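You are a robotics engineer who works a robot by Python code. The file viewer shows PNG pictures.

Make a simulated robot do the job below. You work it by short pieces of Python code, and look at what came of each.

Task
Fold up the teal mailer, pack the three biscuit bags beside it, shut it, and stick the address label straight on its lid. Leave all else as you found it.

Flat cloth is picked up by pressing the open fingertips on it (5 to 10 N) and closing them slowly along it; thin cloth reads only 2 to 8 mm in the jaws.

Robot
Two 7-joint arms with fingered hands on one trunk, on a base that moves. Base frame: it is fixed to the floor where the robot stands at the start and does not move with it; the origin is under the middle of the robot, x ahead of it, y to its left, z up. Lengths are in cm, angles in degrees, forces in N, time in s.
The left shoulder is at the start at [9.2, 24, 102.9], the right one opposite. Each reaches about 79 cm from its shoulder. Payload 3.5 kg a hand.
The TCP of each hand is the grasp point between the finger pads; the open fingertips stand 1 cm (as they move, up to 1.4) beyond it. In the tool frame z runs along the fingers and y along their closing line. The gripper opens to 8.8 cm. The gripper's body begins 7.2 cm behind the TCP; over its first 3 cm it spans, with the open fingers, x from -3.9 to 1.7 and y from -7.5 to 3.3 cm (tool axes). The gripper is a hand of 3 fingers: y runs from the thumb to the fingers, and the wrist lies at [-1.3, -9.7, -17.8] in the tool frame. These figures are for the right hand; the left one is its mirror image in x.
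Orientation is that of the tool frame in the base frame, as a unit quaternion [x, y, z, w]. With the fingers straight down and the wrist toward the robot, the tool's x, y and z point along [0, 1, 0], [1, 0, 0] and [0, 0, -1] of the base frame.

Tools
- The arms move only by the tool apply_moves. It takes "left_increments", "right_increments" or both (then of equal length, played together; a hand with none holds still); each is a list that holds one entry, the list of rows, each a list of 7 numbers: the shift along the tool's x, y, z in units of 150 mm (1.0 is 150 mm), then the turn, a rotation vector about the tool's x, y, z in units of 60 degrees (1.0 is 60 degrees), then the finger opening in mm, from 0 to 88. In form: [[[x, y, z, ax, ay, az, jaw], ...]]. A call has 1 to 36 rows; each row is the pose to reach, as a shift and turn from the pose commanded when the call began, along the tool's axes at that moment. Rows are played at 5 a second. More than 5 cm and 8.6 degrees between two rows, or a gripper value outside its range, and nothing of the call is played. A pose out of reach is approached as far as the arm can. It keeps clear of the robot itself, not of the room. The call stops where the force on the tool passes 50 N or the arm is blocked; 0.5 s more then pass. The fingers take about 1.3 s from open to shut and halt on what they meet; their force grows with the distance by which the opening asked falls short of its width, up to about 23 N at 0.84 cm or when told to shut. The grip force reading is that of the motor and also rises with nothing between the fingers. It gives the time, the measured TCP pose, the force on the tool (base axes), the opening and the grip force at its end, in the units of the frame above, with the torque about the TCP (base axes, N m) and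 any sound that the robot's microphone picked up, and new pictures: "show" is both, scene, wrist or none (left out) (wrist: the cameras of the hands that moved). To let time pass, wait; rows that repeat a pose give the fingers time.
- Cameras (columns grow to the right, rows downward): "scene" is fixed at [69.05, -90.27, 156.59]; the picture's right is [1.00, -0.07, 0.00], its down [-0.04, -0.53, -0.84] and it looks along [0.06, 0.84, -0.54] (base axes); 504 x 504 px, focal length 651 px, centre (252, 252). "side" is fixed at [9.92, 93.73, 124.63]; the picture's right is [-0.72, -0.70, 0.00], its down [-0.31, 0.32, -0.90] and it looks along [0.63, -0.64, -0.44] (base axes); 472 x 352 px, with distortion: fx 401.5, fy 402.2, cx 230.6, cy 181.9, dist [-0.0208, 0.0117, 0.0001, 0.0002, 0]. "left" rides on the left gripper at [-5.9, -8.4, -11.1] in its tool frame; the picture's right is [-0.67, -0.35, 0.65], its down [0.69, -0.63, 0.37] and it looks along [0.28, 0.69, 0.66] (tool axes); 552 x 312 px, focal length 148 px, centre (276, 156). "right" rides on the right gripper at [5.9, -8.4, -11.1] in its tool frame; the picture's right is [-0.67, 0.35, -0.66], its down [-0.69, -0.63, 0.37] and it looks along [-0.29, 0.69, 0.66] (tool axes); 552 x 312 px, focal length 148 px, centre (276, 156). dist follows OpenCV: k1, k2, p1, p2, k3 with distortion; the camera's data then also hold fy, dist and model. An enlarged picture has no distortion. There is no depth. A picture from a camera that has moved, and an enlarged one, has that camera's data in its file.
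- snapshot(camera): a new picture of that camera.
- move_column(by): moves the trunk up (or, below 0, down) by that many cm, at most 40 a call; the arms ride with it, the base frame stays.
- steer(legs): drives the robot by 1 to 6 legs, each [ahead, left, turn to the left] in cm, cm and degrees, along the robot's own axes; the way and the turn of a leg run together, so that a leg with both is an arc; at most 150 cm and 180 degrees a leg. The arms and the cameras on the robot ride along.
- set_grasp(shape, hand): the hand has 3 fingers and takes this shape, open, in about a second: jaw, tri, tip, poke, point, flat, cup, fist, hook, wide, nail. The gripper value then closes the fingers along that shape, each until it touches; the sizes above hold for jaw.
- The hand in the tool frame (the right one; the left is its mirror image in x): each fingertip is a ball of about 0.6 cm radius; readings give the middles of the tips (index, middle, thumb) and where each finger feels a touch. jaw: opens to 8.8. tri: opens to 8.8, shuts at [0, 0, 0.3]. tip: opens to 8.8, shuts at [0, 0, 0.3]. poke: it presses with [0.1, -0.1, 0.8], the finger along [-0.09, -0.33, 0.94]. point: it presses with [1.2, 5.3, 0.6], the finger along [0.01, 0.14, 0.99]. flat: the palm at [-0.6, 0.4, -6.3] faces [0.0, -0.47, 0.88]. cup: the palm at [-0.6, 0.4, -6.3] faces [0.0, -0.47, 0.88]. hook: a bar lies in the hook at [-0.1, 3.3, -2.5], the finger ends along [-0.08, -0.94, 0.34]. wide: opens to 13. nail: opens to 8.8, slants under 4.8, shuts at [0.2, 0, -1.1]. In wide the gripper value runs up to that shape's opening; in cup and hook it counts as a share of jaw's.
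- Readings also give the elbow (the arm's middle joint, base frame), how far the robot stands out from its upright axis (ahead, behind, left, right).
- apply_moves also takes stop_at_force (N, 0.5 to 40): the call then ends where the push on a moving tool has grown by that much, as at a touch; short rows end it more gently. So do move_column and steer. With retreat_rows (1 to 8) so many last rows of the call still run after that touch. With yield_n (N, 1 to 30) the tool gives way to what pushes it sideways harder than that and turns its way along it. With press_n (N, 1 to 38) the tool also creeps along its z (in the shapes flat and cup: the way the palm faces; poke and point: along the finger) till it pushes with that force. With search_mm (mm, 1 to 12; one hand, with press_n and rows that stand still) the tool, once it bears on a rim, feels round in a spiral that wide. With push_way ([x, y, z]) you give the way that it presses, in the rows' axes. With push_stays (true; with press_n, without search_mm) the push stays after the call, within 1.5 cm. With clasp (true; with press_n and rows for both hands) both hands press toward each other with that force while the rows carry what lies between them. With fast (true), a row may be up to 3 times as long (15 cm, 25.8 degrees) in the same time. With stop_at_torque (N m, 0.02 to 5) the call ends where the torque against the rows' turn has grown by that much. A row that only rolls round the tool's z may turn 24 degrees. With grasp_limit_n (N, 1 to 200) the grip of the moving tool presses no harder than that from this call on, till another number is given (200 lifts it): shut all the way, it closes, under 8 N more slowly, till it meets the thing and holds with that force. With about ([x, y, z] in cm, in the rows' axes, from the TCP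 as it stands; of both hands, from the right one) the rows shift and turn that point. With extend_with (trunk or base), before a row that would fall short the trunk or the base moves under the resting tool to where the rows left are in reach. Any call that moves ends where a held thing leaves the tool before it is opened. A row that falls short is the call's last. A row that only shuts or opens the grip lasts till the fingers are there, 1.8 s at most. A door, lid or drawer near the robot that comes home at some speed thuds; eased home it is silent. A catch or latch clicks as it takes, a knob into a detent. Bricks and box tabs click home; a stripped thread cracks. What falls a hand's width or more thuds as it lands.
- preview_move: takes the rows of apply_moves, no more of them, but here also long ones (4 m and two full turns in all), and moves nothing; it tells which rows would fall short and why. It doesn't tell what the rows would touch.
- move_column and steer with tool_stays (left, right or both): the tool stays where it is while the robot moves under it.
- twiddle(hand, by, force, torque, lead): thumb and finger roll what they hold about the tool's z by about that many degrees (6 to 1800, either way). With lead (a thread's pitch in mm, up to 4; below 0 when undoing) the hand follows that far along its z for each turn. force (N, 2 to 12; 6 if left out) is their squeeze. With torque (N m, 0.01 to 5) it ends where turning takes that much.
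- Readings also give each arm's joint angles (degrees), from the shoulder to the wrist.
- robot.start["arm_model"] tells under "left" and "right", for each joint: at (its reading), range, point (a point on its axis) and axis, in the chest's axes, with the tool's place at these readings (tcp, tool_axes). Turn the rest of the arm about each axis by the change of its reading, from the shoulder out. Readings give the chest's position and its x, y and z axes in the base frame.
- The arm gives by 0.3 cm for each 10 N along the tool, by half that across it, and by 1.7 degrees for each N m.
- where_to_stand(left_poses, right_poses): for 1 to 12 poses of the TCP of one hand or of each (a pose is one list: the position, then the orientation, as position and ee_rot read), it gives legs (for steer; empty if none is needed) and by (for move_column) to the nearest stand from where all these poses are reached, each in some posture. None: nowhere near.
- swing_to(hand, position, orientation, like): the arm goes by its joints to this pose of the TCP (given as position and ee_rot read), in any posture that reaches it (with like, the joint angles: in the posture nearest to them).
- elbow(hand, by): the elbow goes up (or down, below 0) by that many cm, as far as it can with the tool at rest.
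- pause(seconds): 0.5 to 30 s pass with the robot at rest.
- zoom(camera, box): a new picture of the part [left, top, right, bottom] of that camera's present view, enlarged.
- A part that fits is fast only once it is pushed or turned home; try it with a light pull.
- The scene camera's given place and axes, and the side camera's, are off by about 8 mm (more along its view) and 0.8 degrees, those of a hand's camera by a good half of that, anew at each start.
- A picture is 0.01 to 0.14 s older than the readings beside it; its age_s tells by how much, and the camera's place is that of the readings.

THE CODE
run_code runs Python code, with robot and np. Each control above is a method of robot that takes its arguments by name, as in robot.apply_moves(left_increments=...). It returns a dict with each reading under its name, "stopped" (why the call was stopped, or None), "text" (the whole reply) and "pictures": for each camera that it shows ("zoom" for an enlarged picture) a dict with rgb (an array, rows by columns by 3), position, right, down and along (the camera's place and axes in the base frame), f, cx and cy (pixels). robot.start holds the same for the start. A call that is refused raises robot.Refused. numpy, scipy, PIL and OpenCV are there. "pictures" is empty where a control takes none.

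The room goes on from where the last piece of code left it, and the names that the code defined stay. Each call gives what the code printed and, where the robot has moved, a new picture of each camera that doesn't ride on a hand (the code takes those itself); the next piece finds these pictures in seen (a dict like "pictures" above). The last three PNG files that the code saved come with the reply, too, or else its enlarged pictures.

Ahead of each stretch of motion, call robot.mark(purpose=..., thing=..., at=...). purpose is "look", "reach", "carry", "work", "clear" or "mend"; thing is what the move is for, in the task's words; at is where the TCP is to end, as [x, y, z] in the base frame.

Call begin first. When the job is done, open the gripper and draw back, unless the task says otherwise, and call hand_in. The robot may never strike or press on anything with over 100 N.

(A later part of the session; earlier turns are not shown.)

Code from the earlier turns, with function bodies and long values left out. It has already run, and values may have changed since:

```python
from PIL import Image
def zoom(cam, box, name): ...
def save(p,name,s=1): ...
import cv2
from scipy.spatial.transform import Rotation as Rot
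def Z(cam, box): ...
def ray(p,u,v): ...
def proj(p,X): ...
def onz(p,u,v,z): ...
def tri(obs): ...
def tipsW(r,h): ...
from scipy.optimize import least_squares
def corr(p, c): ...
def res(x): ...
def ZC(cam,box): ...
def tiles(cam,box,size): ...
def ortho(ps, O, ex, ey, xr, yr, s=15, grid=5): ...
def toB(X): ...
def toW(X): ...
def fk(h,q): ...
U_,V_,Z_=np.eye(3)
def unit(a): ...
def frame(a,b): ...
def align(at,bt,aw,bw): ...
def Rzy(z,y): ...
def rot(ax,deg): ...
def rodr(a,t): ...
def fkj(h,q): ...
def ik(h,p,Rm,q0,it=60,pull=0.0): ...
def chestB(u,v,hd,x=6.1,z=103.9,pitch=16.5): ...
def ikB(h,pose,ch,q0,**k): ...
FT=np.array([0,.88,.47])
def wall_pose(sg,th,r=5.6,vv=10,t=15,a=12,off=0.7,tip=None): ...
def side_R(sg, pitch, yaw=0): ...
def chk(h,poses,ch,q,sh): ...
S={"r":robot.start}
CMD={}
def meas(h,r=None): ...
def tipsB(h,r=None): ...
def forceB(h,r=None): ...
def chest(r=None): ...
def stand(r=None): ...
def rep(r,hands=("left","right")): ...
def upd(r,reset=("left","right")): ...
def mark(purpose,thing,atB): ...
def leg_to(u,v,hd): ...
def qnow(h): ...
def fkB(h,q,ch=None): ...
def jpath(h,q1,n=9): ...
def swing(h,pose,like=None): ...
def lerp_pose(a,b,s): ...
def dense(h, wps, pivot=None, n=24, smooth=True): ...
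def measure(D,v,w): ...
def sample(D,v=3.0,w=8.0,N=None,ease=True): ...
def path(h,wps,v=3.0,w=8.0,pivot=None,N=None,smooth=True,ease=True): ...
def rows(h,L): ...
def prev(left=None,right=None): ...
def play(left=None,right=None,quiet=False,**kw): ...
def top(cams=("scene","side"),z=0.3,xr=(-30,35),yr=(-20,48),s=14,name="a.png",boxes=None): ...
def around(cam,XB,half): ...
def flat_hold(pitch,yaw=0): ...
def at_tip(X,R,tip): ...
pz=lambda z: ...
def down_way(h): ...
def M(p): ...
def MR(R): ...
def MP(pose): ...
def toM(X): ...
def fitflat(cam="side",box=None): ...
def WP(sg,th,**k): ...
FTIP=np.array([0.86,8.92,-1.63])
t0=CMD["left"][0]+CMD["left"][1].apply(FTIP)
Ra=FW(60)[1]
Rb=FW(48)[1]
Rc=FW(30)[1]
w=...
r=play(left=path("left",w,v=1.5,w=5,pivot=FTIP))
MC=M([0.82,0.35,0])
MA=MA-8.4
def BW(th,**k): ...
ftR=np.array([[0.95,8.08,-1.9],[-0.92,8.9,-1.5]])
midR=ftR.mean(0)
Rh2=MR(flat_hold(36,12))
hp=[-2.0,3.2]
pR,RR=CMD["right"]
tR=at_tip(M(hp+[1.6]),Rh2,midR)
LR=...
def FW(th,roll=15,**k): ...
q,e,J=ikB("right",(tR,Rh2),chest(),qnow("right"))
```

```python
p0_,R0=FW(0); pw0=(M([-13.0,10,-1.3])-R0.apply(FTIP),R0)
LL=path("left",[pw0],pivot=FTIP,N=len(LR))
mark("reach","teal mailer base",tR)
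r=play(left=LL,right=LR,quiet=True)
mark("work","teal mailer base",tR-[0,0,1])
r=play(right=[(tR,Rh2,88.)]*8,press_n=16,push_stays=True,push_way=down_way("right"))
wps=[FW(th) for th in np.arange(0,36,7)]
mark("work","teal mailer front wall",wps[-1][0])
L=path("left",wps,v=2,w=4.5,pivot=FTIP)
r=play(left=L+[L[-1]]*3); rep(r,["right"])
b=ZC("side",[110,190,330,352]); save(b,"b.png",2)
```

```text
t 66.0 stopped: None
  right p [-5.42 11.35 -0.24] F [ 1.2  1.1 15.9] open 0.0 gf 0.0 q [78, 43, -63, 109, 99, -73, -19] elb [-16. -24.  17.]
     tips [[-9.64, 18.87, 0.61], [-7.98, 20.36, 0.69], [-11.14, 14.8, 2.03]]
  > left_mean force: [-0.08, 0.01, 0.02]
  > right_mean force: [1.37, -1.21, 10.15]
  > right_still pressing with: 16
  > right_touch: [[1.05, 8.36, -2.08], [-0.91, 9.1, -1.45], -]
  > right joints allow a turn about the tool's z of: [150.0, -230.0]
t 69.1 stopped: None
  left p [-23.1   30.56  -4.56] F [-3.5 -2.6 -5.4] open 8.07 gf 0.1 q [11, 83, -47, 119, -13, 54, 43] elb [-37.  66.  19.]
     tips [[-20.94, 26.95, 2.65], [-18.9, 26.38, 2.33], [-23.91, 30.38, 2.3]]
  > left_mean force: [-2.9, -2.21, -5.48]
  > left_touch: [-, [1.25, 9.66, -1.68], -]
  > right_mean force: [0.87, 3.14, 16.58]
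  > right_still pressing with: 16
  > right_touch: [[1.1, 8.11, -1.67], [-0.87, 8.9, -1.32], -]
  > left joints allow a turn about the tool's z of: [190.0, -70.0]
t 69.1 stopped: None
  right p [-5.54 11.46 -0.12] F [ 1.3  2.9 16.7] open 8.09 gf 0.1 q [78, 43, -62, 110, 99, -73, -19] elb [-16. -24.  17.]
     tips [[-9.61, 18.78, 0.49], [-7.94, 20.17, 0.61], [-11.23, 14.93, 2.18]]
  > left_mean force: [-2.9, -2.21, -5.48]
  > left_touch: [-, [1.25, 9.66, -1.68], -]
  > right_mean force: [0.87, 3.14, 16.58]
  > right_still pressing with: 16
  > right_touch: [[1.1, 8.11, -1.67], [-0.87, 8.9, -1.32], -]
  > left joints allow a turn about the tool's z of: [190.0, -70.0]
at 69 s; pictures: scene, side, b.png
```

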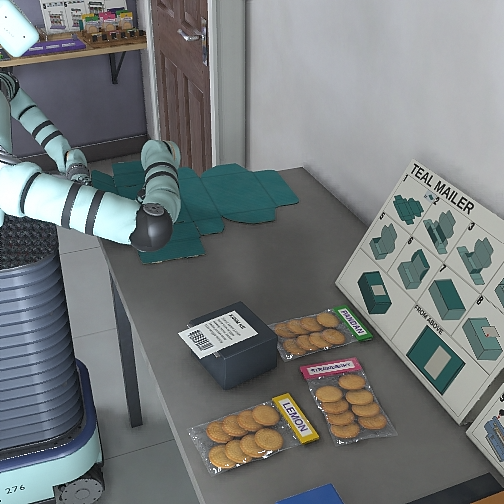

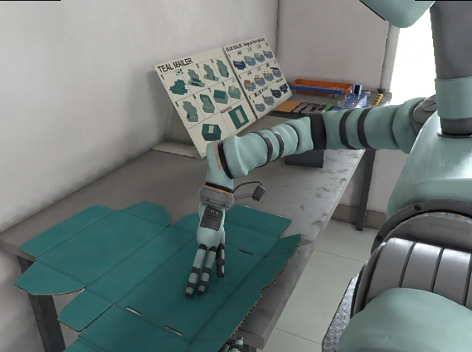

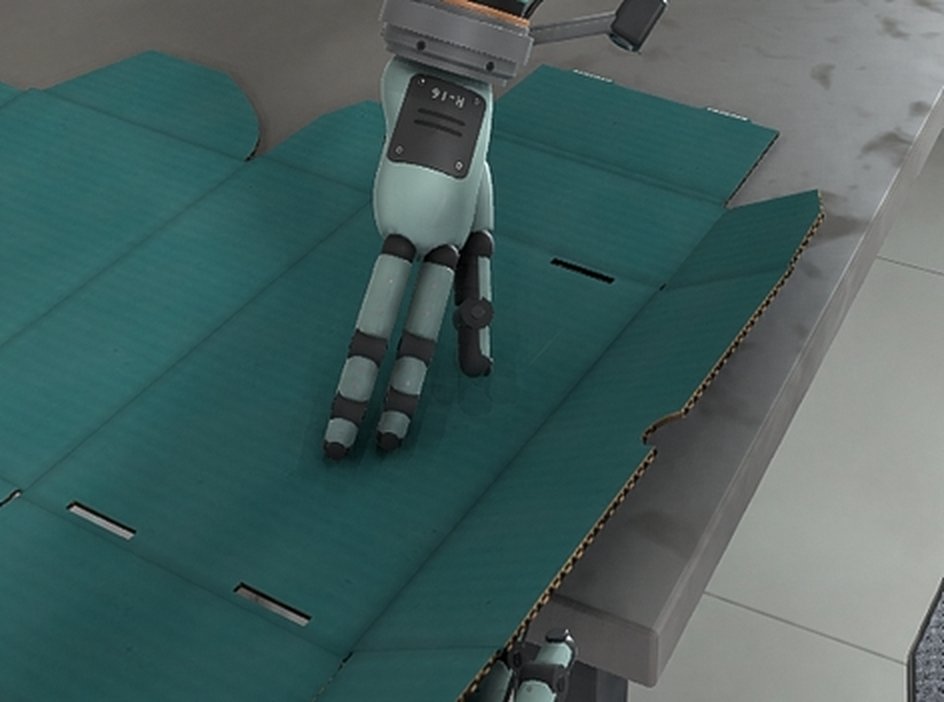

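```python
ANG=dict(F=0,B=0,FL=0,FR=0,BL=0,BR=0,Lid=0,LL=0,LR=0,LF=0,SL=0,SL1=0,SL2=0,SR=0,SR1=0,SR2=0)
def hinge(pt,ax,deg):
    R=rot(ax,deg).as_matrix(); T=np.eye(4); T[:3,:3]=R; pt=np.asarray(pt,float); T[:3,3]=pt-R@pt; return T
def panels(A=None,mc=None,ma=None,zh=0.15):
    A=A or ANG; mc=MC if mc is None else mc; ma=MA if ma is None else ma
    T0=np.eye(4); T0[:3,:3]=rot(Z_,ma).as_matrix(); T0[:3,3]=mc
    P={}
    def add(n,T,xy): P[n]=(T,(np.c_[np.array(xy,float),np.full(len(xy),zh),np.ones(len(xy))]@T.T)[:,:3])
    add("base",T0,[(-7.6,-12),(-7.6,12),(7.6,12),(7.6,-12)])
    TF=T0@hinge([-7.6,0,zh],V_,A["F"]); TB=T0@hinge([7.6,0,zh],-V_,A["B"])
    add("F",TF,[(-7.6,-11.7),(-7.6,11.7),(-14.9,11.7),(-14.9,1),(-13.9,0),(-14.9,-1),(-14.9,-11.7)])
    add("B",TB,[(7.6,-11.7),(7.6,11.7),(14.85,11.7),(14.85,-11.7)])
    TL=TB@hinge([14.85,0,zh],-V_,A["Lid"]); add("Lid",TL,[(14.85,-10.9),(14.85,10.9),(29.75,10.9),(29.75,-10.9)])
    add("LF",TL@hinge([29.75,0,zh],-V_,A["LF"]),[(29.75,-10.5),(29.75,10.5),(34.7,10.5),(36,9.9),(36.45,8.7),(36.45,-8.7),(36,-9.9),(34.7,-10.5)])
    for s,n in ((1,"L"),(-1,"R")):
        for w,Tw,k in (("F",TF,-1),("B",TB,1)):
            add(w+n,Tw@hinge([0,11.7*s,zh],U_*s,A[w+n]),[(k*a,s*b) for a,b in [(7.95,11.7),(7.95,18.5),(8.3,18.9),(13.1,18.9),(14.35,16.5),(14.7,11.7)]])
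        add("L"+n,TL@hinge([0,10.9*s,zh],U_*s,A["L"+n]),[(a,s*b) for a,b in [(15.15,10.9),(15.5,12.5),(16.7,14.1),(18.6,15.6),(21.4,17.3),(26.9,17.3),(29.1,10.9)]])
        T1=T0@hinge([0,12*s,zh],U_*s,A["S"+n]); add("S"+n,T1,[(-7.75,12*s),(-7.75,19.3*s),(7.75,19.3*s),(7.75,12*s)])
        T2=T1@hinge([0,19.3*s,zh],U_*s,A["S"+n+"1"]); T3=T2@hinge([0,20*s,zh],U_*s,A["S"+n+"2"])
        add("I"+n,T3,[(-7.3,20*s),(-7.1,27.1*s),(7.1,27.1*s),(7.3,20*s)])
        add("slotF"+n,T0,[(2.5,11.2*s),(2.5,11.6*s),(5.6,11.6*s),(5.6,11.2*s)]); add("slotN"+n,T0,[(-2.5,11.2*s),(-2.5,11.6*s),(-5.6,11.6*s),(-5.6,11.2*s)])
    return P
def overlay(p,name,s=2,only=None,**k):
    im=cv2.resize(np.ascontiguousarray(p["rgb"]),None,fx=s,fy=s,interpolation=cv2.INTER_CUBIC)
    for n,(T,X) in panels(**k).items():
        if only and n not in only: continue
        Xw=toW(X)
        if ((Xw-p["position"])@p["along"]).min()<1: continue
        cv2.polylines(im,[np.round((proj(p,Xw)*s-.5)*8).astype(np.int32)],True,(255,90,40),1,cv2.LINE_AA,3)
    Image.fromarray(im).save(name)
wps=[FW(th) for th in np.arange(42,113,7)]
mark("work","teal mailer front wall",wps[-1][0])
L=path("left",wps,v=2.5,w=6,pivot=FTIP)
r=play(left=L+[L[-1]]*2); rep(r,["right"]); print(toM(tipsB("left")).round(2))
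a=ZC("side",[110,190,330,352]); ANG["F"]=105; overlay(a,"a.png")
r=play(left=path("left",[FW(th) for th in (100,88,76)],v=3,w=7,pivot=FTIP))
b=ZC("side",[110,190,330,352]); ANG["F"]=80; overlay(b,"b.png")
```

```text
t 72.8 stopped: None
  left p [-20.57  30.34   8.14] F [-4.3 -0.3  3.5] open 8.07 gf 0.0 q [36, 98, -58, 125, -11, 58, 131] elb [-33.  66.  27.]
     tips [[-13.18, 26.5, 7.55], [-13.1, 26.15, 5.53], [-14.1, 29.84, 10.51]]
  > left_mean force: [-3.5, -1.34, 2.61]
  > left_touch: [-, [1.3, 9.23, -2.11], -]
  > right_mean force: [2.05, 2.64, 15.83]
  > right_still pressing with: 16
  > right_touch: [[1.07, 8.11, -1.68], [-0.78, 8.89, -1.34], -]
  > left joints allow a turn about the tool's z of: [350.0, -20.0]
t 72.8 stopped: None
  right p [-5.57 11.32 -0.06] F [ 3.3  2.3 15.5] open 8.09 gf 0.1 q [78, 43, -63, 110, 99, -73, -18] elb [-16. -24.  17.]
     tips [[-9.63, 18.65, 0.51], [-7.95, 20.04, 0.63], [-11.27, 14.82, 2.2]]
  > left_mean force: [-3.5, -1.34, 2.61]
  > left_touch: [-, [1.3, 9.23, -2.11], -]
  > right_mean force: [2.05, 2.64, 15.83]
  > right_still pressing with: 16
  > right_touch: [[1.07, 8.11, -1.68], [-0.78, 8.89, -1.34], -]
  > left joints allow a turn about the tool's z of: [350.0, -20.0]
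[[-6.76 10.38  7.55]
 [-6.66 10.02  5.53]
 [-7.82 13.67 10.51]]
t 74.6 stopped: None
  left p [-23.77  30.56   2.68] F [-1.3  0.3 -1.2] open 8.07 gf 0.1 q [21, 96, -54, 127, -6, 52, 85] elb [-35.  66.  25.]
     tips [[-17.41, 26.84, 6.59], [-15.67, 26.46, 5.23], [-19.87, 30.23, 8.38]]
  > left_touch: [-, [1.24, 9.56, -2.52], -]
  > right_still pressing with: 16
  > right_touch: [[1.04, 8.07, -1.72], [-0.93, 8.96, -1.27], -]
  > left joints allow a turn about the tool's z of: [320.0, -40.0]
at 75 s; pictures: scene, side, a.png, b.png
```

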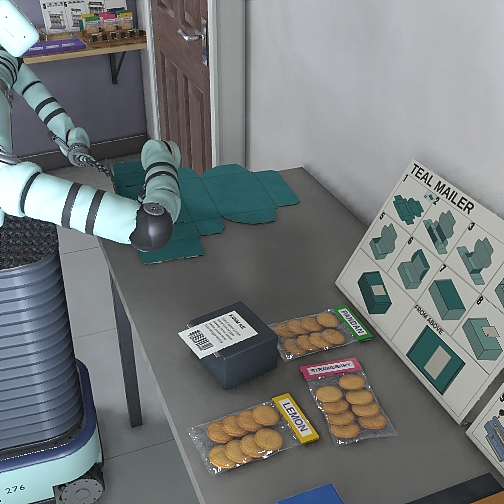

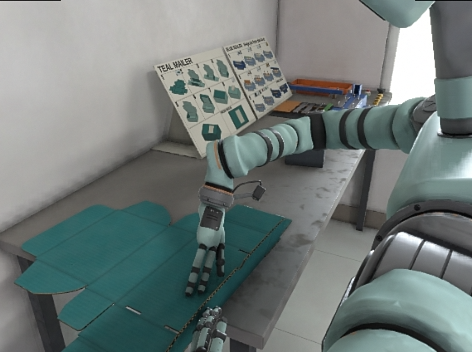

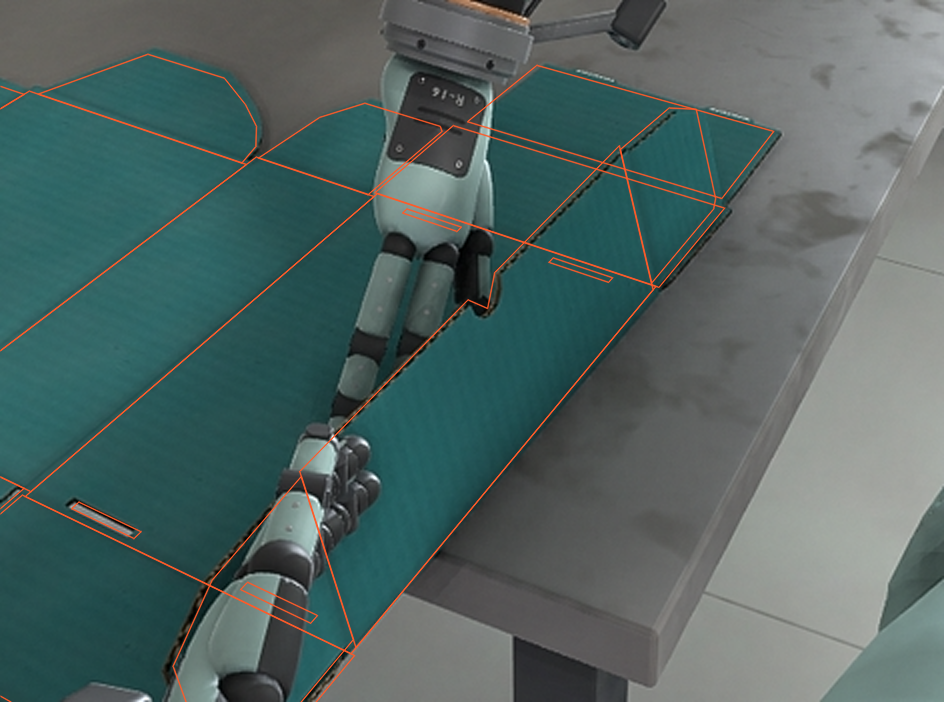

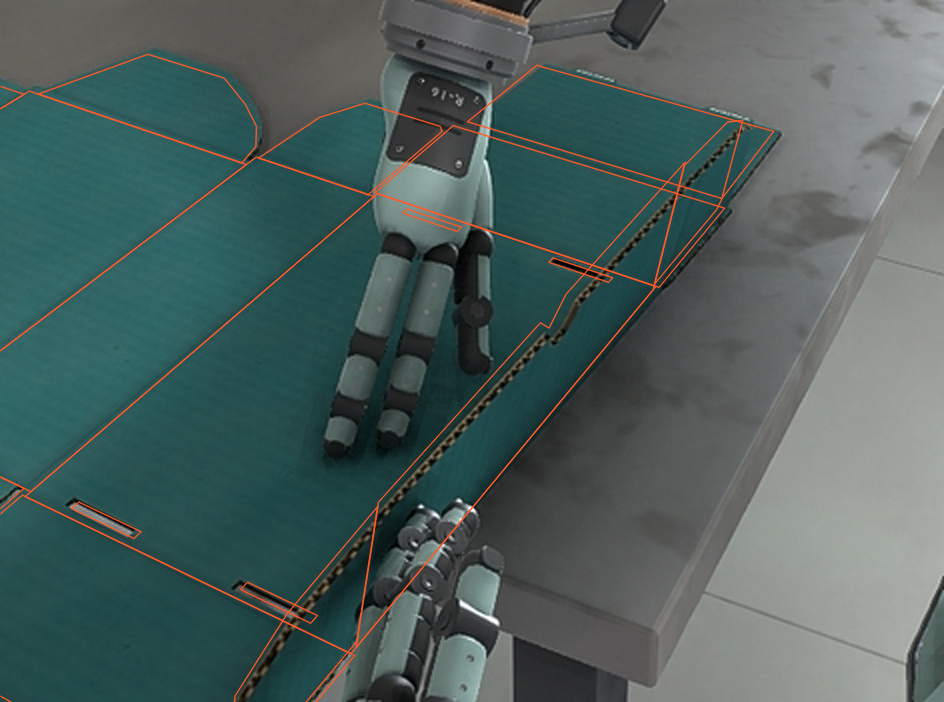

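```python
r=robot.pause(seconds=1.0); S["r"]=r; rep(r); print(r["left_ft_torque"],r["left_force"])
p,R=meas("left"); print(toM(p+R.apply([1.24,9.56,-2.52])))
```

```text
t 75.6 stopped: None
  left p [-23.77  30.56   2.7 ] F [-2.2  1.  -0.7] open 8.07 gf 0.0 q [21, 96, -53, 127, -6, 52, 85] elb [-35.  66.  25.]
     tips [[-17.42, 26.84, 6.64], [-16.31, 26.32, 5.18], [-19.9, 30.22, 8.41]]
  right p [-5.55 11.33 -0.06] F [ 2.1  1.1 15.7] open 0.0 gf 0.1 q [78, 43, -63, 110, 99, -73, -19] elb [-16. -24.  17.]
     tips [[-9.55, 18.72, 0.55], [-7.93, 20.04, 0.63], [-11.24, 14.82, 2.2]]
  > left_mean force: [-1.23, 0.12, -0.29]
  > left_touch: [-, [1.18, 9.11, -2.01], -]
  > right_mean force: [1.94, 1.68, 15.95]
  > right_still pressing with: 16
  > right_touch: [[1.14, 8.1, -1.79], [-0.75, 8.94, -1.31], -]
[0.0, -0.02, -0.05] [-2.4, 0.3, -0.7]
[-8.59615113 10.39745345  5.34146731]
at 76 s; pictures: scene, side
```

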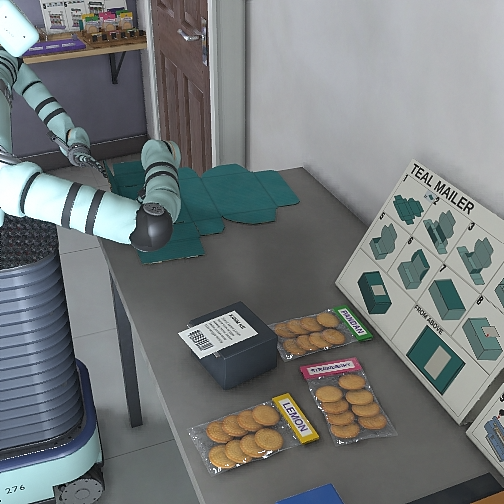

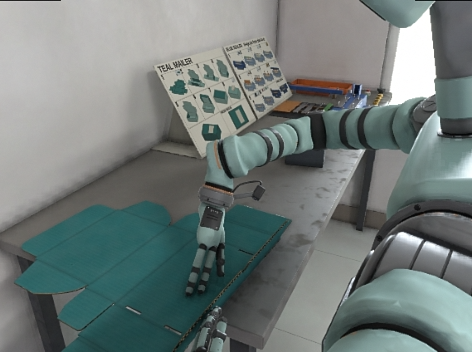

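```python
def FW2(th): return FW(th,roll=15+max(0,th-95)*0.9,t=26+max(0,th-95)*0.12)
q=qnow("left")
for th in (76,100,120,143):
    p,R=FW2(th); q,e,J=ikB("left",(p,R),chest(),q); print(th,q.round(0),round(e,2),toM(p+R.apply([[-0.86,7.78,-1.85],FTIP,[-3.27,4.66,-3.92],[1,2.8,-6.8],[1.3,-4.9,-11.4],[-5.9,-8.4,-11.1]])).round(1).tolist())
CMD["right"]=meas("right"); pR,RR=CMD["right"]; tip=np.array([0.1,8.5,-1.7])
X=pR+RR.apply(tip); R2=rot(Z_,34)*RR; tR=X-R2.apply(tip)
print(toM(tR+R2.apply([[1,8.1,-2.2],[-.9,9,-1.7],[3.35,4.77,-3.97],[2.5,1,-5.5],[5.9,-8.4,-11.1],[-1.3,-9.7,-17.8]])).round(1).tolist())
LR=path("right",[(tR,R2)],v=3,w=5,pivot=tip); prev(right=LR)
q,e,J=ikB("right",(tR,R2),chest(),qnow("right")); print(q.round(0),J[3].round(0))
```

```text
76 [ 22.  95. -54. 127.  -6.  52.  86.] 0.0 [[-11.1, 10.6, 6.5], [-9.6, 10.0, 5.2], [-13.6, 13.7, 8.5], [-11.6, 17.8, 5.3], [-15.0, 26.0, 4.6], [-21.1, 26.8, 9.7]]
100 [ 31.  98. -57. 127.  -9.  52. 114.] 0.0 [[-8.4, 10.5, 7.3], [-7.4, 10.0, 5.6], [-10.0, 13.6, 10.1], [-9.3, 17.7, 6.6], [-12.7, 26.0, 7.4], [-16.7, 26.5, 14.4]]
120 [ 40. 100. -58. 128. -19.  49. 134.] 0.0 [[-6.4, 10.3, 7.0], [-5.5, 10.0, 5.2], [-7.7, 12.9, 10.4], [-7.1, 17.5, 7.5], [-10.3, 25.6, 9.7], [-13.8, 25.1, 16.9]]
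143 [ 53.  96. -61. 122. -38.  56. 157.] 0.0 [[-4.4, 10.1, 5.9], [-3.7, 10.0, 4.0], [-5.2, 12.2, 9.7], [-4.4, 17.1, 7.5], [-6.6, 25.0, 11.3], [-9.5, 23.7, 18.6]]
[[-2.3, 2.4, 0.7], [-1.9, 4.5, 0.7], [-1.3, -1.7, 2.2], [1.8, -3.4, 4.4], [6.1, -12.4, 10.0], [9.3, -8.3, 18.5]]
every row is in reach
right fingertips at the last pose, as now bent (base frame): [[51.4, 59.7, 77.5], [51.3, 61.8, 77.5], [53.3, 56.0, 79.3]]
[ 84.  31. -62.  82. 127. -89. -62.] [-14. -17.  18.]
at 76 s; pictures: scene, side
```

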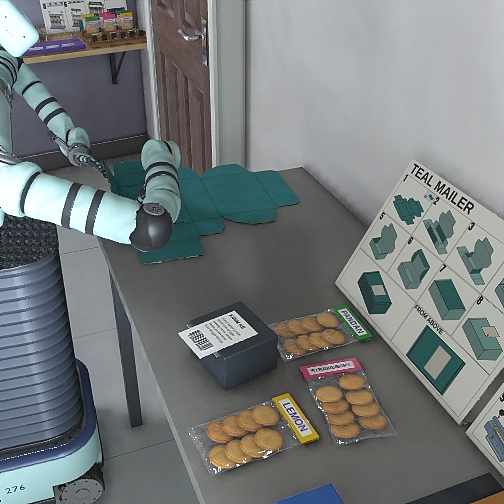

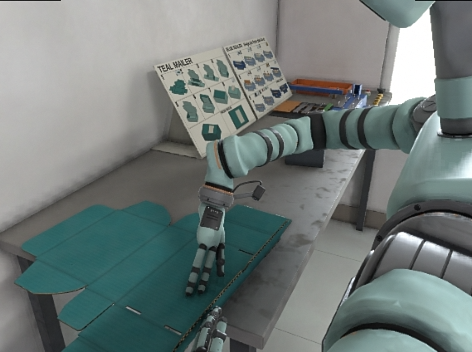

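```python
mark("work","teal mailer base",tR)
r=play(right=LR,press_n=15,push_stays=True,push_way=down_way("right")); print(toM(tipsB("right")).round(2))
wps=[FW2(th) for th in np.arange(87,144,7)]
mark("work","teal mailer front wall",wps[-1][0])
L=path("left",wps,v=2.5,w=6,pivot=FTIP)
r=play(left=L+[L[-1]]*3); print(toM(tipsB("left")).round(2))
a=ZC("side",[110,190,330,352]); ANG["F"]=135; overlay(a,"a.png")
r=play(left=path("left",[FW2(th) for th in (130,115,100,90,80)],v=3,w=7,pivot=FTIP)); print(toM(tipsB("left")).round(2))
b=ZC("side",[110,190,330,352]); ANG["F"]=88; overlay(b,"b.png")
```

```text
t 77.8 stopped: None
  right p [-1.53 14.48 -0.21] F [ 4.9 -2.  14.7] open 8.05 gf 0.1 q [84, 30, -61, 82, 127, -92, -61] elb [-13. -17.  18.]
     tips [[-8.86, 18.24, 0.53], [-8.26, 20.45, 0.42], [-8.15, 14.24, 2.2]]
  > left_touch: [-, [1.1, 8.71, -3.56], -]
  > right_still pressing with: 15
  > right_touch: [[1.1, 7.96, -1.73], [-0.85, 8.93, -1.21], -]
  > right joints allow a turn about the tool's z of: [180.0, -180.0]
[[-2.08  2.31  0.53]
 [-1.58  4.54  0.42]
 [-1.2  -1.65  2.2 ]]
t 80.7 stopped: None
  left p [-17.74  30.68   7.11] F [-4.4  0.3  3.9] open 8.07 gf 0.1 q [51, 96, -59, 123, -38, 57, 156] elb [-31.  65.  28.]
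     tips [[-10.93, 25.94, 6.19], [-10.62, 25.97, 4.19], [-11.89, 28.27, 10.04]]
  > left_mean force: [-4.67, -1.01, 2.98]
  > left_touch: [-, [1.18, 9.45, -1.51], -]
  > right_mean force: [2.96, -0.51, 14.28]
  > right_still pressing with: 15
  > right_touch: [[1.01, 8.1, -1.67], [-0.8, 8.98, -1.4], -]
  > left joints allow a turn about the tool's z of: [350.0, -10.0]
[[-4.49  9.91  6.19]
 [-4.18  9.95  4.19]
 [-5.55 12.2  10.04]]
t 82.7 stopped: None
  left p [-23.52  30.53   3.31] F [-0.3 -0.3 -0.6] open 8.07 gf 0.0 q [22, 96, -53, 128, -6, 52, 90] elb [-35.  66.  26.]
     tips [[-16.92, 26.79, 6.79], [-15.59, 26.22, 5.27], [-19.31, 30.14, 8.85]]
  > right_still pressing with: 15
  > right_touch: [[1.07, 8.13, -1.68], [-0.8, 8.96, -1.4], -]
  > left joints allow a turn about the tool's z of: [320.0, -40.0]
[[-10.5   10.5    6.79]
 [ -9.15   9.99   5.27]
 [-13.04  13.74   8.85]]
at 83 s; pictures: scene, side, a.png, b.png
```

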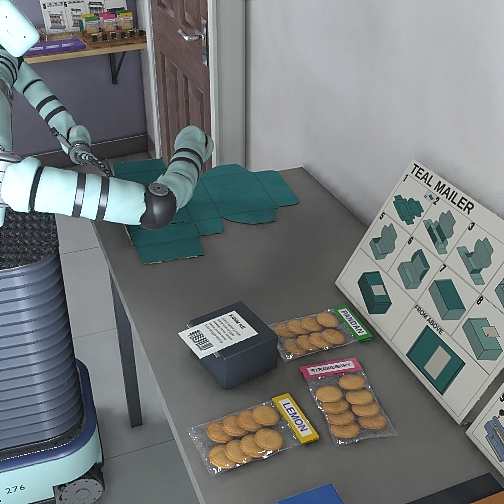

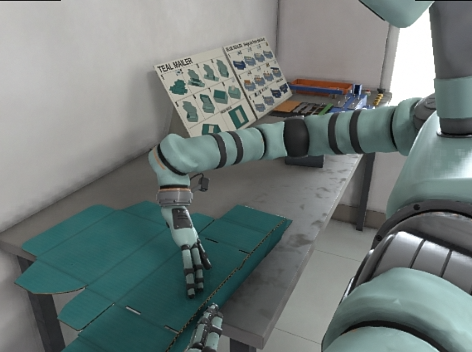

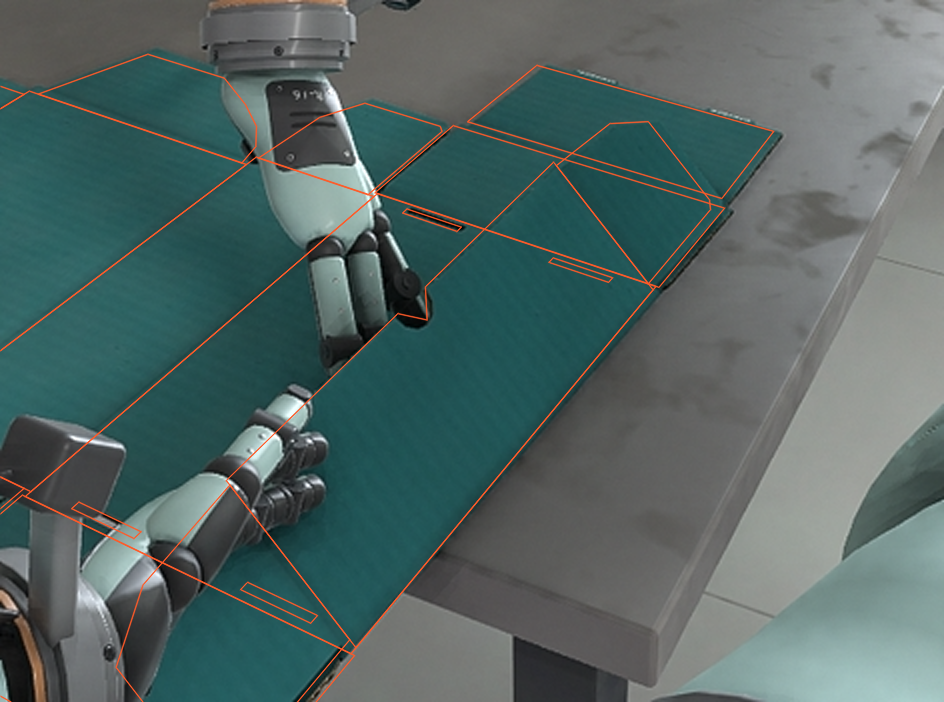

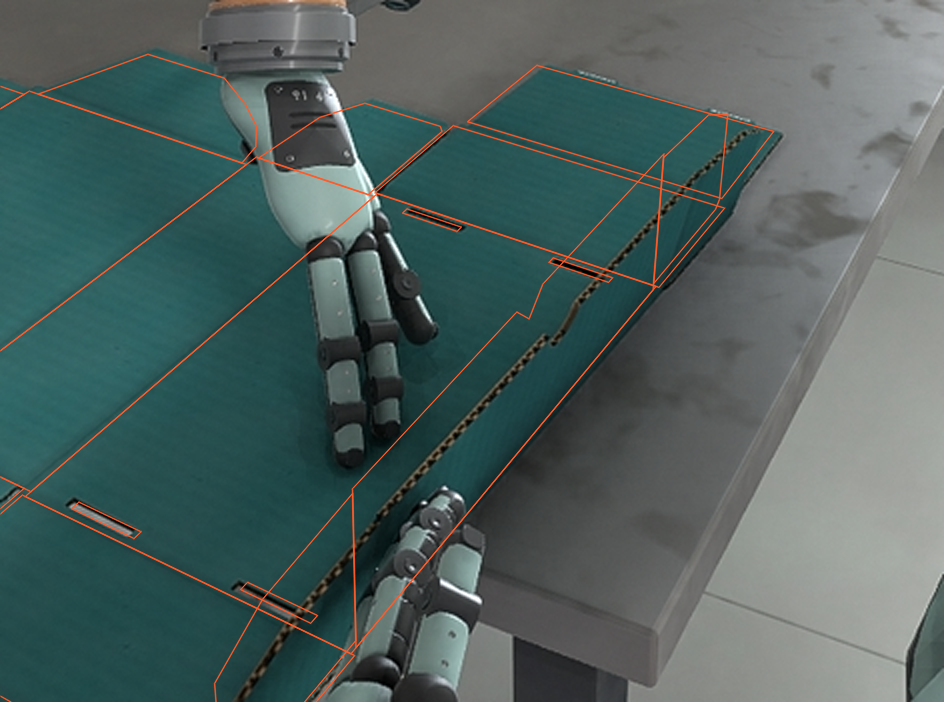

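```python
def marktips(p,name,s=2,**k):
    overlay(p,name,s,**k); im=np.array(Image.open(name))
    for h in ("left","right"):
        for X in tipsB(h):
            Xw=toW(X); dd=(Xw-p["position"])@p["along"]
            if dd>1:
                u,v=proj(p,Xw)*s; cv2.circle(im,(int(u),int(v)),int(0.6*p["f"]*s/dd),(255,255,0),1,cv2.LINE_AA)
    Image.fromarray(im).save(name)
ANG["F"]=76
marktips(around("side",M([-6,7,2]),50),"a.png")
marktips(ZC("left",[150,0,470,181]),"b.png")
marktips(ZC("right",[20,20,400,235]),"c.png")
print(S["r"]["left_fingertips"])
```

```text
[[-0.98, 8.06, -1.94], [0.86, 9.04, -1.7], [-3.39, 4.67, -3.91]]
at 83 s; pictures: a.png, b.png, c.png
```

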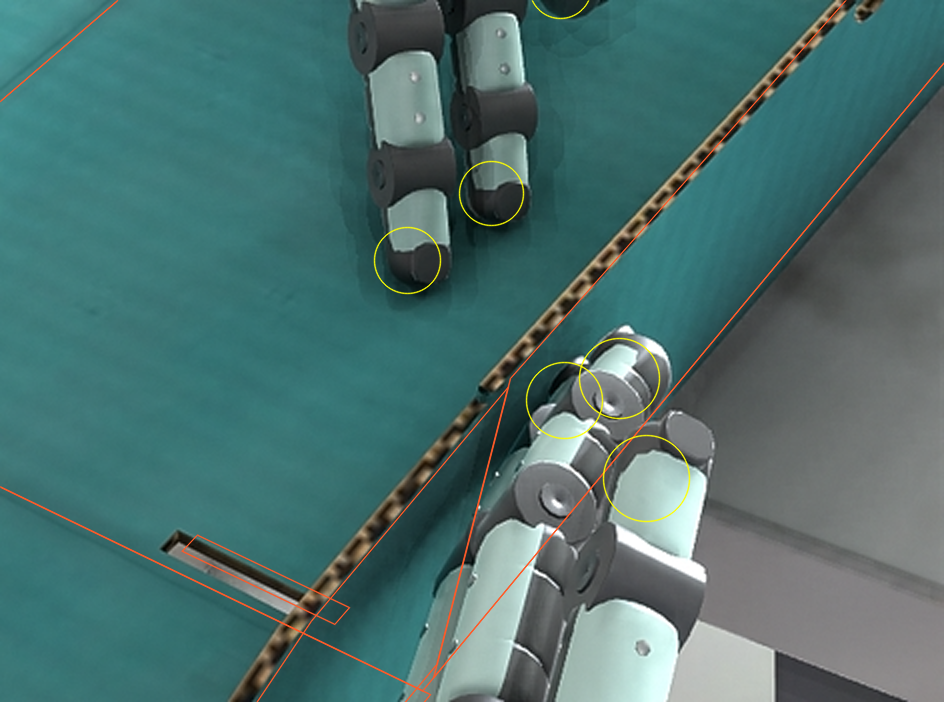

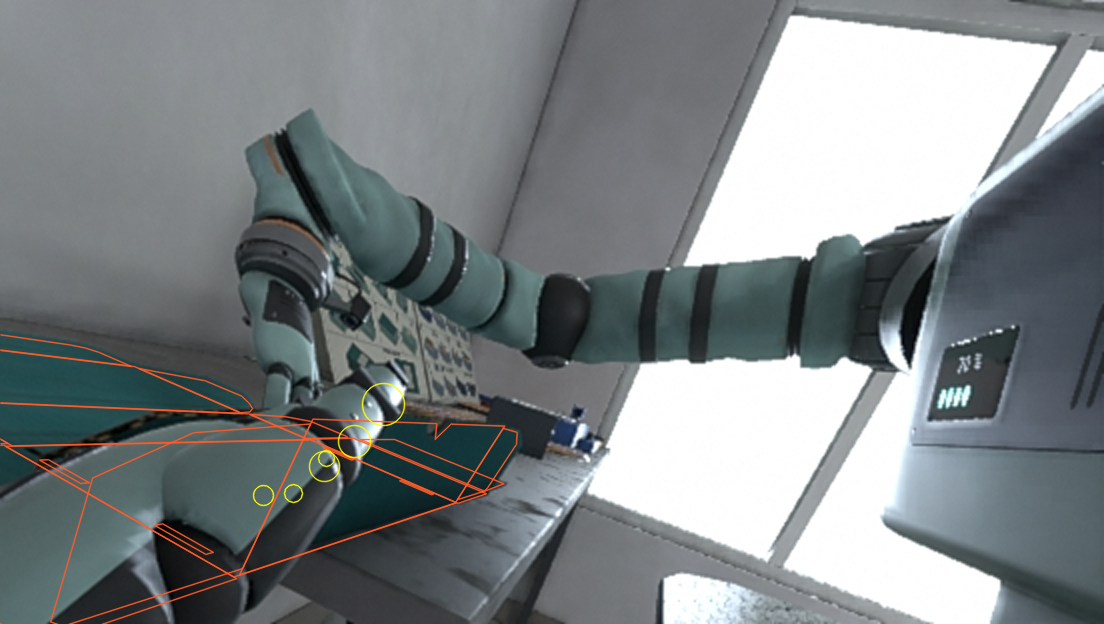

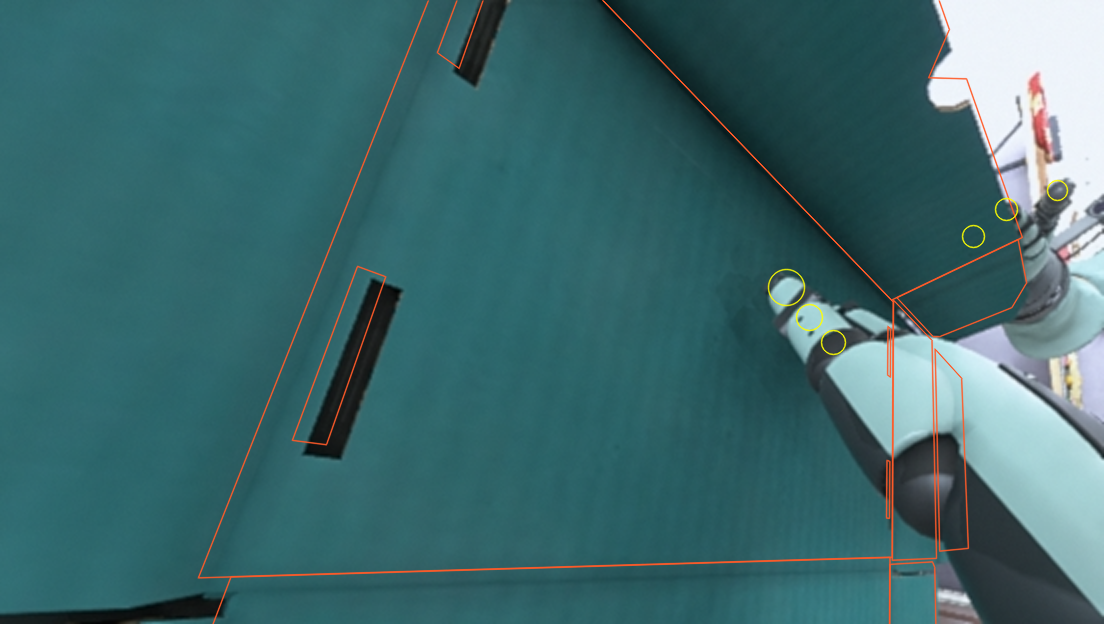

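```python
def FW3(th):
    p,R=FW2(th); X=p+R.apply(FTIP); R=FW2(min(th,132))[1]; return X-R.apply(FTIP),R
wps=[FW3(th) for th in np.arange(90,161,7)]
mark("work","teal mailer front wall",wps[-1][0])
L=path("left",wps,v=3,w=7.5,pivot=FTIP)
r=play(left=L+[L[-1]]*3); print(toM(tipsB("left")).round(2))
a=ZC("side",[110,190,330,352]); ANG["F"]=153; overlay(a,"a.png")
r=robot.pause(seconds=1.5); S["r"]=r; rep(r,[])
r=play(left=path("left",[FW3(th) for th in (150,135,120,105,92,80)],v=3,w=8,pivot=FTIP)); print(toM(tipsB("left")).round(2))
ANG["F"]=87; marktips(ZC("side",[110,190,330,352]),"b.png")
```

```text
t 85.4 stopped: None
  left p [-17.14  30.5    5.26] F [-10.4   5.4  11.9] open 8.07 gf 0.0 q [46, 94, -58, 121, -31, 52, 146] elb [-31.  65.  26.]
     tips [[-10.0, 26.33, 5.05], [-10.51, 25.86, 3.73], [-11.29, 28.7, 8.58]]
  > left_mean force: [-10.88, 2.92, 10.92]
  > left_touch: [-, [0.28, 8.77, -1.08], -]
  > right_mean force: [3.31, -0.76, 14.86]
  > right_still pressing with: 15
  > right_touch: [[1.04, 8.0, -1.72], [-0.87, 8.89, -1.33], -]
  > left joints allow a turn about the tool's z of: [340.0, -10.0]
[[-3.57 10.34  5.05]
 [-4.06  9.85  3.73]
 [-4.97 12.65  8.58]]
t 87.0 stopped: None
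  > left_mean force: [-15.06, 0.29, 14.96]
  > left_touch: [-, [0.91, 9.57, -1.49], -]
  > right_mean force: [6.05, -0.81, 15.81]
  > right_still pressing with: 15
  > right_touch: [[1.12, 8.14, -1.7], [-0.94, 8.86, -1.19], -]
t 88.7 stopped: None
  left p [-23.61  30.65   3.34] F [-0.4 -0.4 -0.9] open 8.07 gf 0.0 q [21, 96, -52, 128, -6, 52, 90] elb [-35.  66.  26.]
     tips [[-16.96, 27.13, 6.78], [-15.02, 26.69, 4.99], [-19.36, 30.25, 8.83]]
  > right_still pressing with: 15
  > right_touch: [[1.16, 8.2, -1.75], [-0.96, 8.98, -1.34], -]
  > left joints allow a turn about the tool's z of: [320.0, -40.0]
[[-10.56  10.84   6.78]
 [ -8.61  10.48   4.99]
 [-13.09  13.85   8.83]]
at 89 s; pictures: scene, side, a.png, b.png
```

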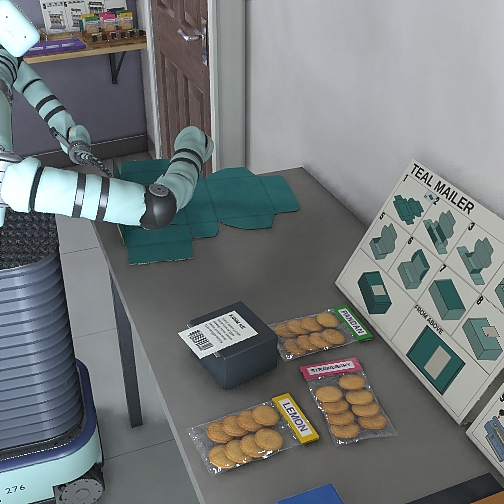

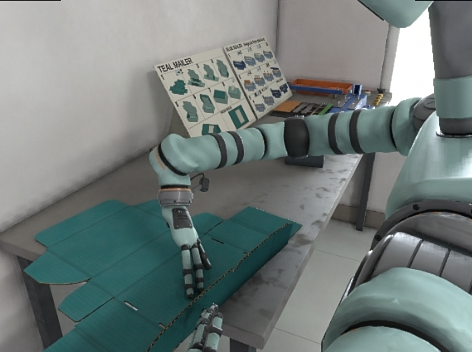

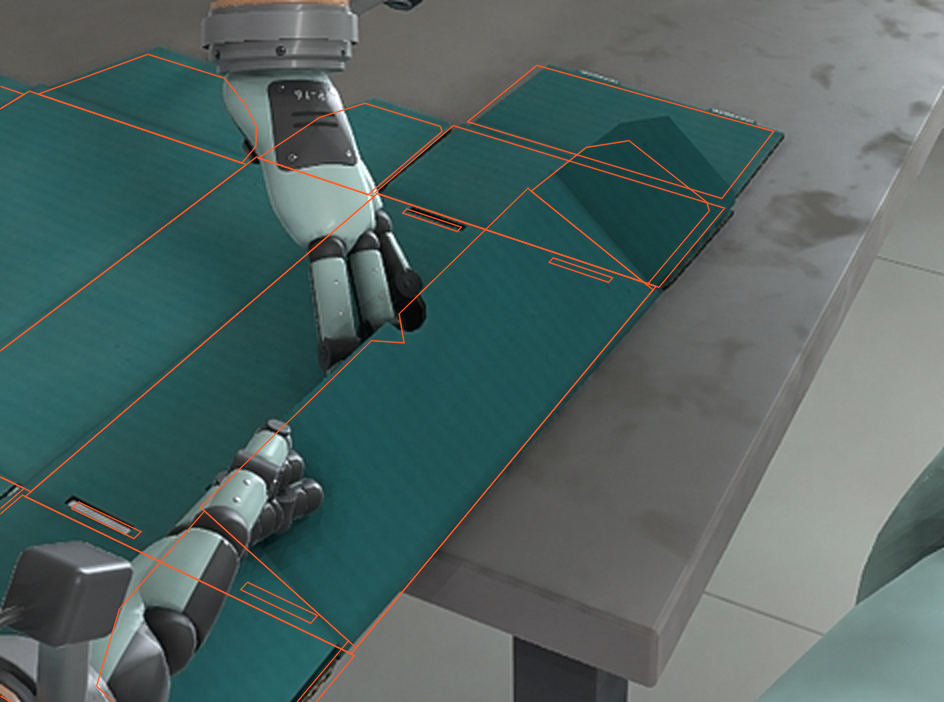

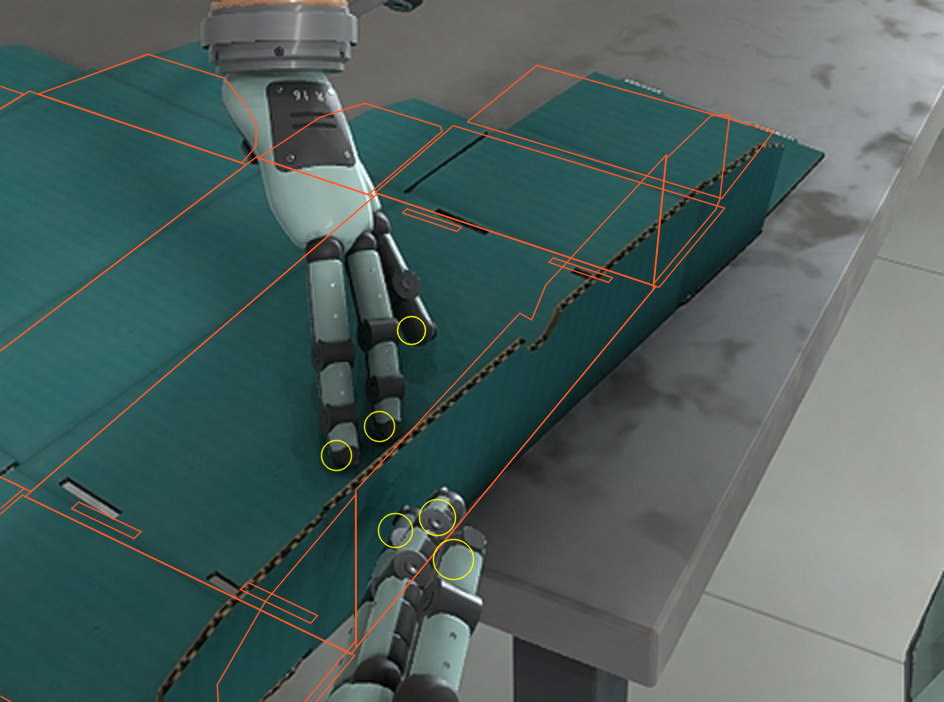

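```python
a=ZC("side",[90,190,310,352]); save(a,"a.png",2)
b=ZC("scene",[90,140,310,280]); save(b,"b.png",2)
c=ZC("right",[20,20,400,235]); save(c,"c.png",2)
def fitbox(obs,free,prior=None,s=2,verbose=True):
    # obs: (picture, px, py, panel, u, v)
    global MC,MA
    def unpack(x):
        A=dict(ANG); mc=MC.copy(); ma=MA
        for n,val in zip(free,x):
            if n=="u": mc[0]=val
            elif n=="v": mc[1]=val
            elif n=="z": mc[2]=val
            elif n=="a": ma=val
            else: A[n]=val
        return A,mc,ma
    x0=np.array([{"u":MC[0],"v":MC[1],"z":MC[2],"a":MA}.get(n,ANG.get(n)) for n in free],float)
    def res(x):
        A,mc,ma=unpack(x); P=panels(A,mc,ma); out=[]
        for p,px,py,pn,u,v in obs:
            X=toW((P[pn][0]@[u,v,0.3 if pn=="base" else 0.15,1])[:3]); dd=(X-p["position"])@p["along"]
            out+=list((proj(p,X)-[px/s,py/s])*dd/p["f"])
        return np.r_[out,(x-x0)*0.002]
    so=least_squares(res,x0); A,MC,MA=unpack(so.x); ANG.update(A)
    if verbose: print(dict(zip(free,so.x.round(2))),"res cm",np.hypot(*so.fun[:2*len(obs)].reshape(-1,2).T).round(2))
```

```text
at 89 s; pictures: a.png, b.png, c.png
```

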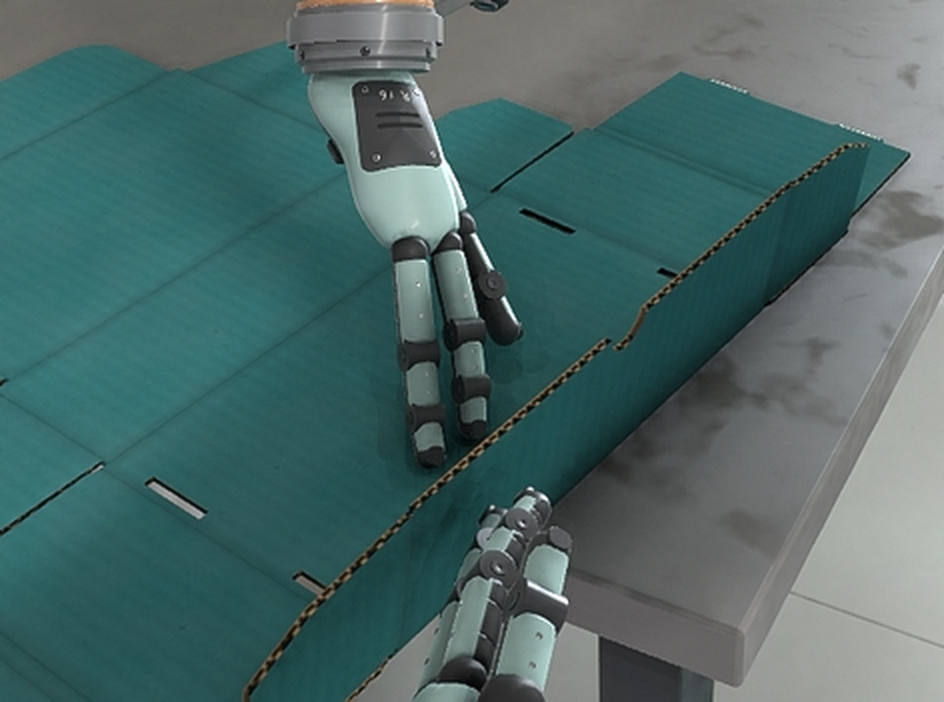

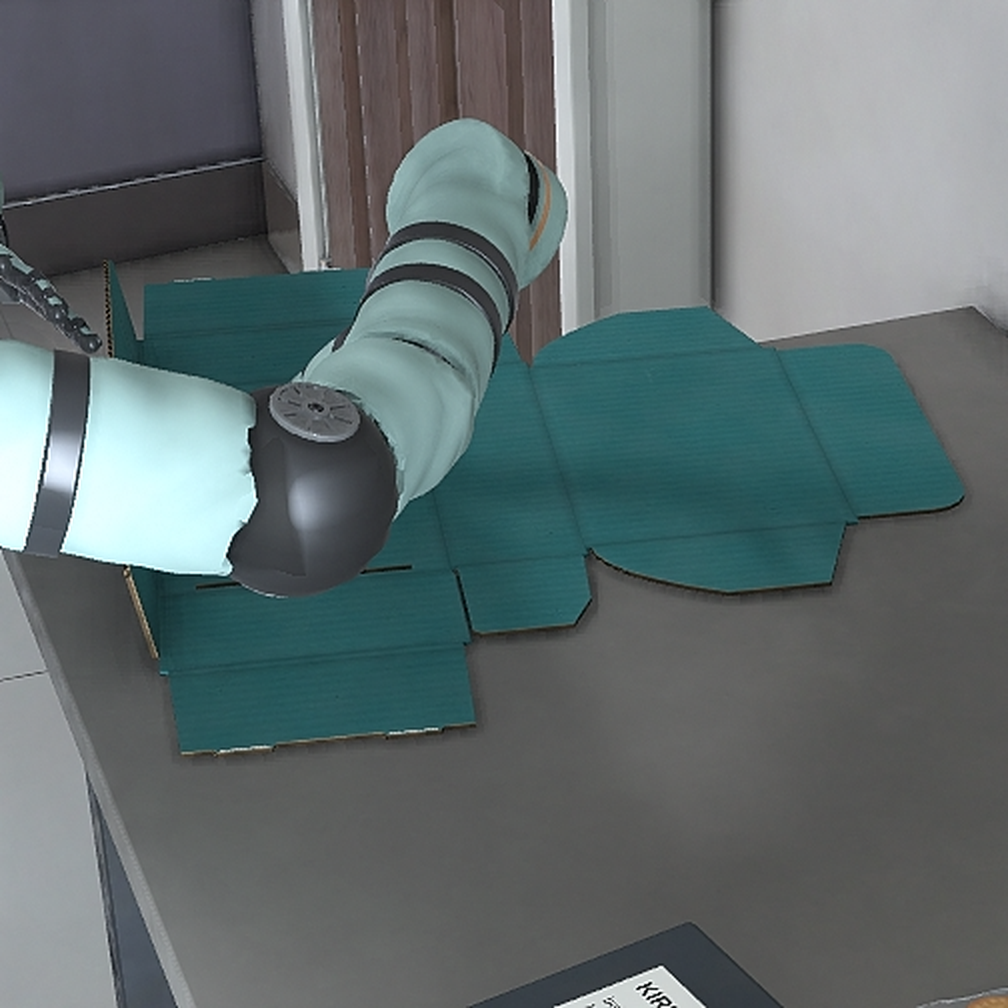

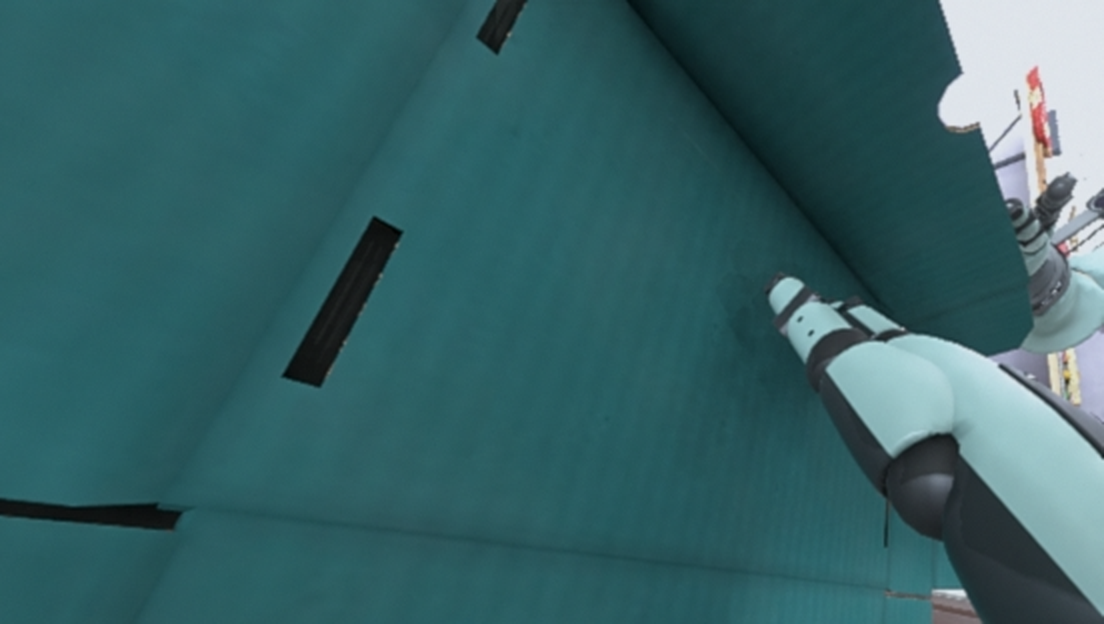

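```python
obs=[(a,176,498,"base",4.05,11.4),(a,547,221,"base",4.05,-11.4),(a,681,72,"IR",7.1,-27.1),(a,909,153,"IR",-7.1,-27.1),
(b,475,723,"IR",7.1,-27.1),(b,181,752,"IR",-7.1,-27.1),(b,857,518,"Lid",29.75,-10.9),(b,776,348,"Lid",29.75,10.9),(b,146,286,"IL",-7.1,27.1),
(a,608,342,"F",-14.9,1.05),(a,644,309,"F",-14.9,-1.05),(c,961,74,"F",-14.9,-1.05),(c,978,123,"F",-14.9,1.05),(c,342,301,"base",4.05,-11.4)]
fitbox(obs,["u","v","a","F"])
overlay(a,"a.png")
print([M([7.6+r_,v_,0]).round(1).tolist() for r_,v_ in ((5,10),(7,11),(9,10),(12,10))])
```

```text
{'u': np.float64(-6.9), 'v': np.float64(16.07), 'a': np.float64(-9.2), 'F': np.float64(80.2)} res cm [0.16 0.19 0.29 0.27 0.29 0.27 0.35 0.18 0.08 0.14 0.24 0.25 0.21 0.42]
[[7.1, 23.9, 0.0], [9.3, 24.6, 0.0], [11.1, 23.3, 0.0], [14.0, 22.8, 0.0]]
at 89 s; pictures: a.png
```

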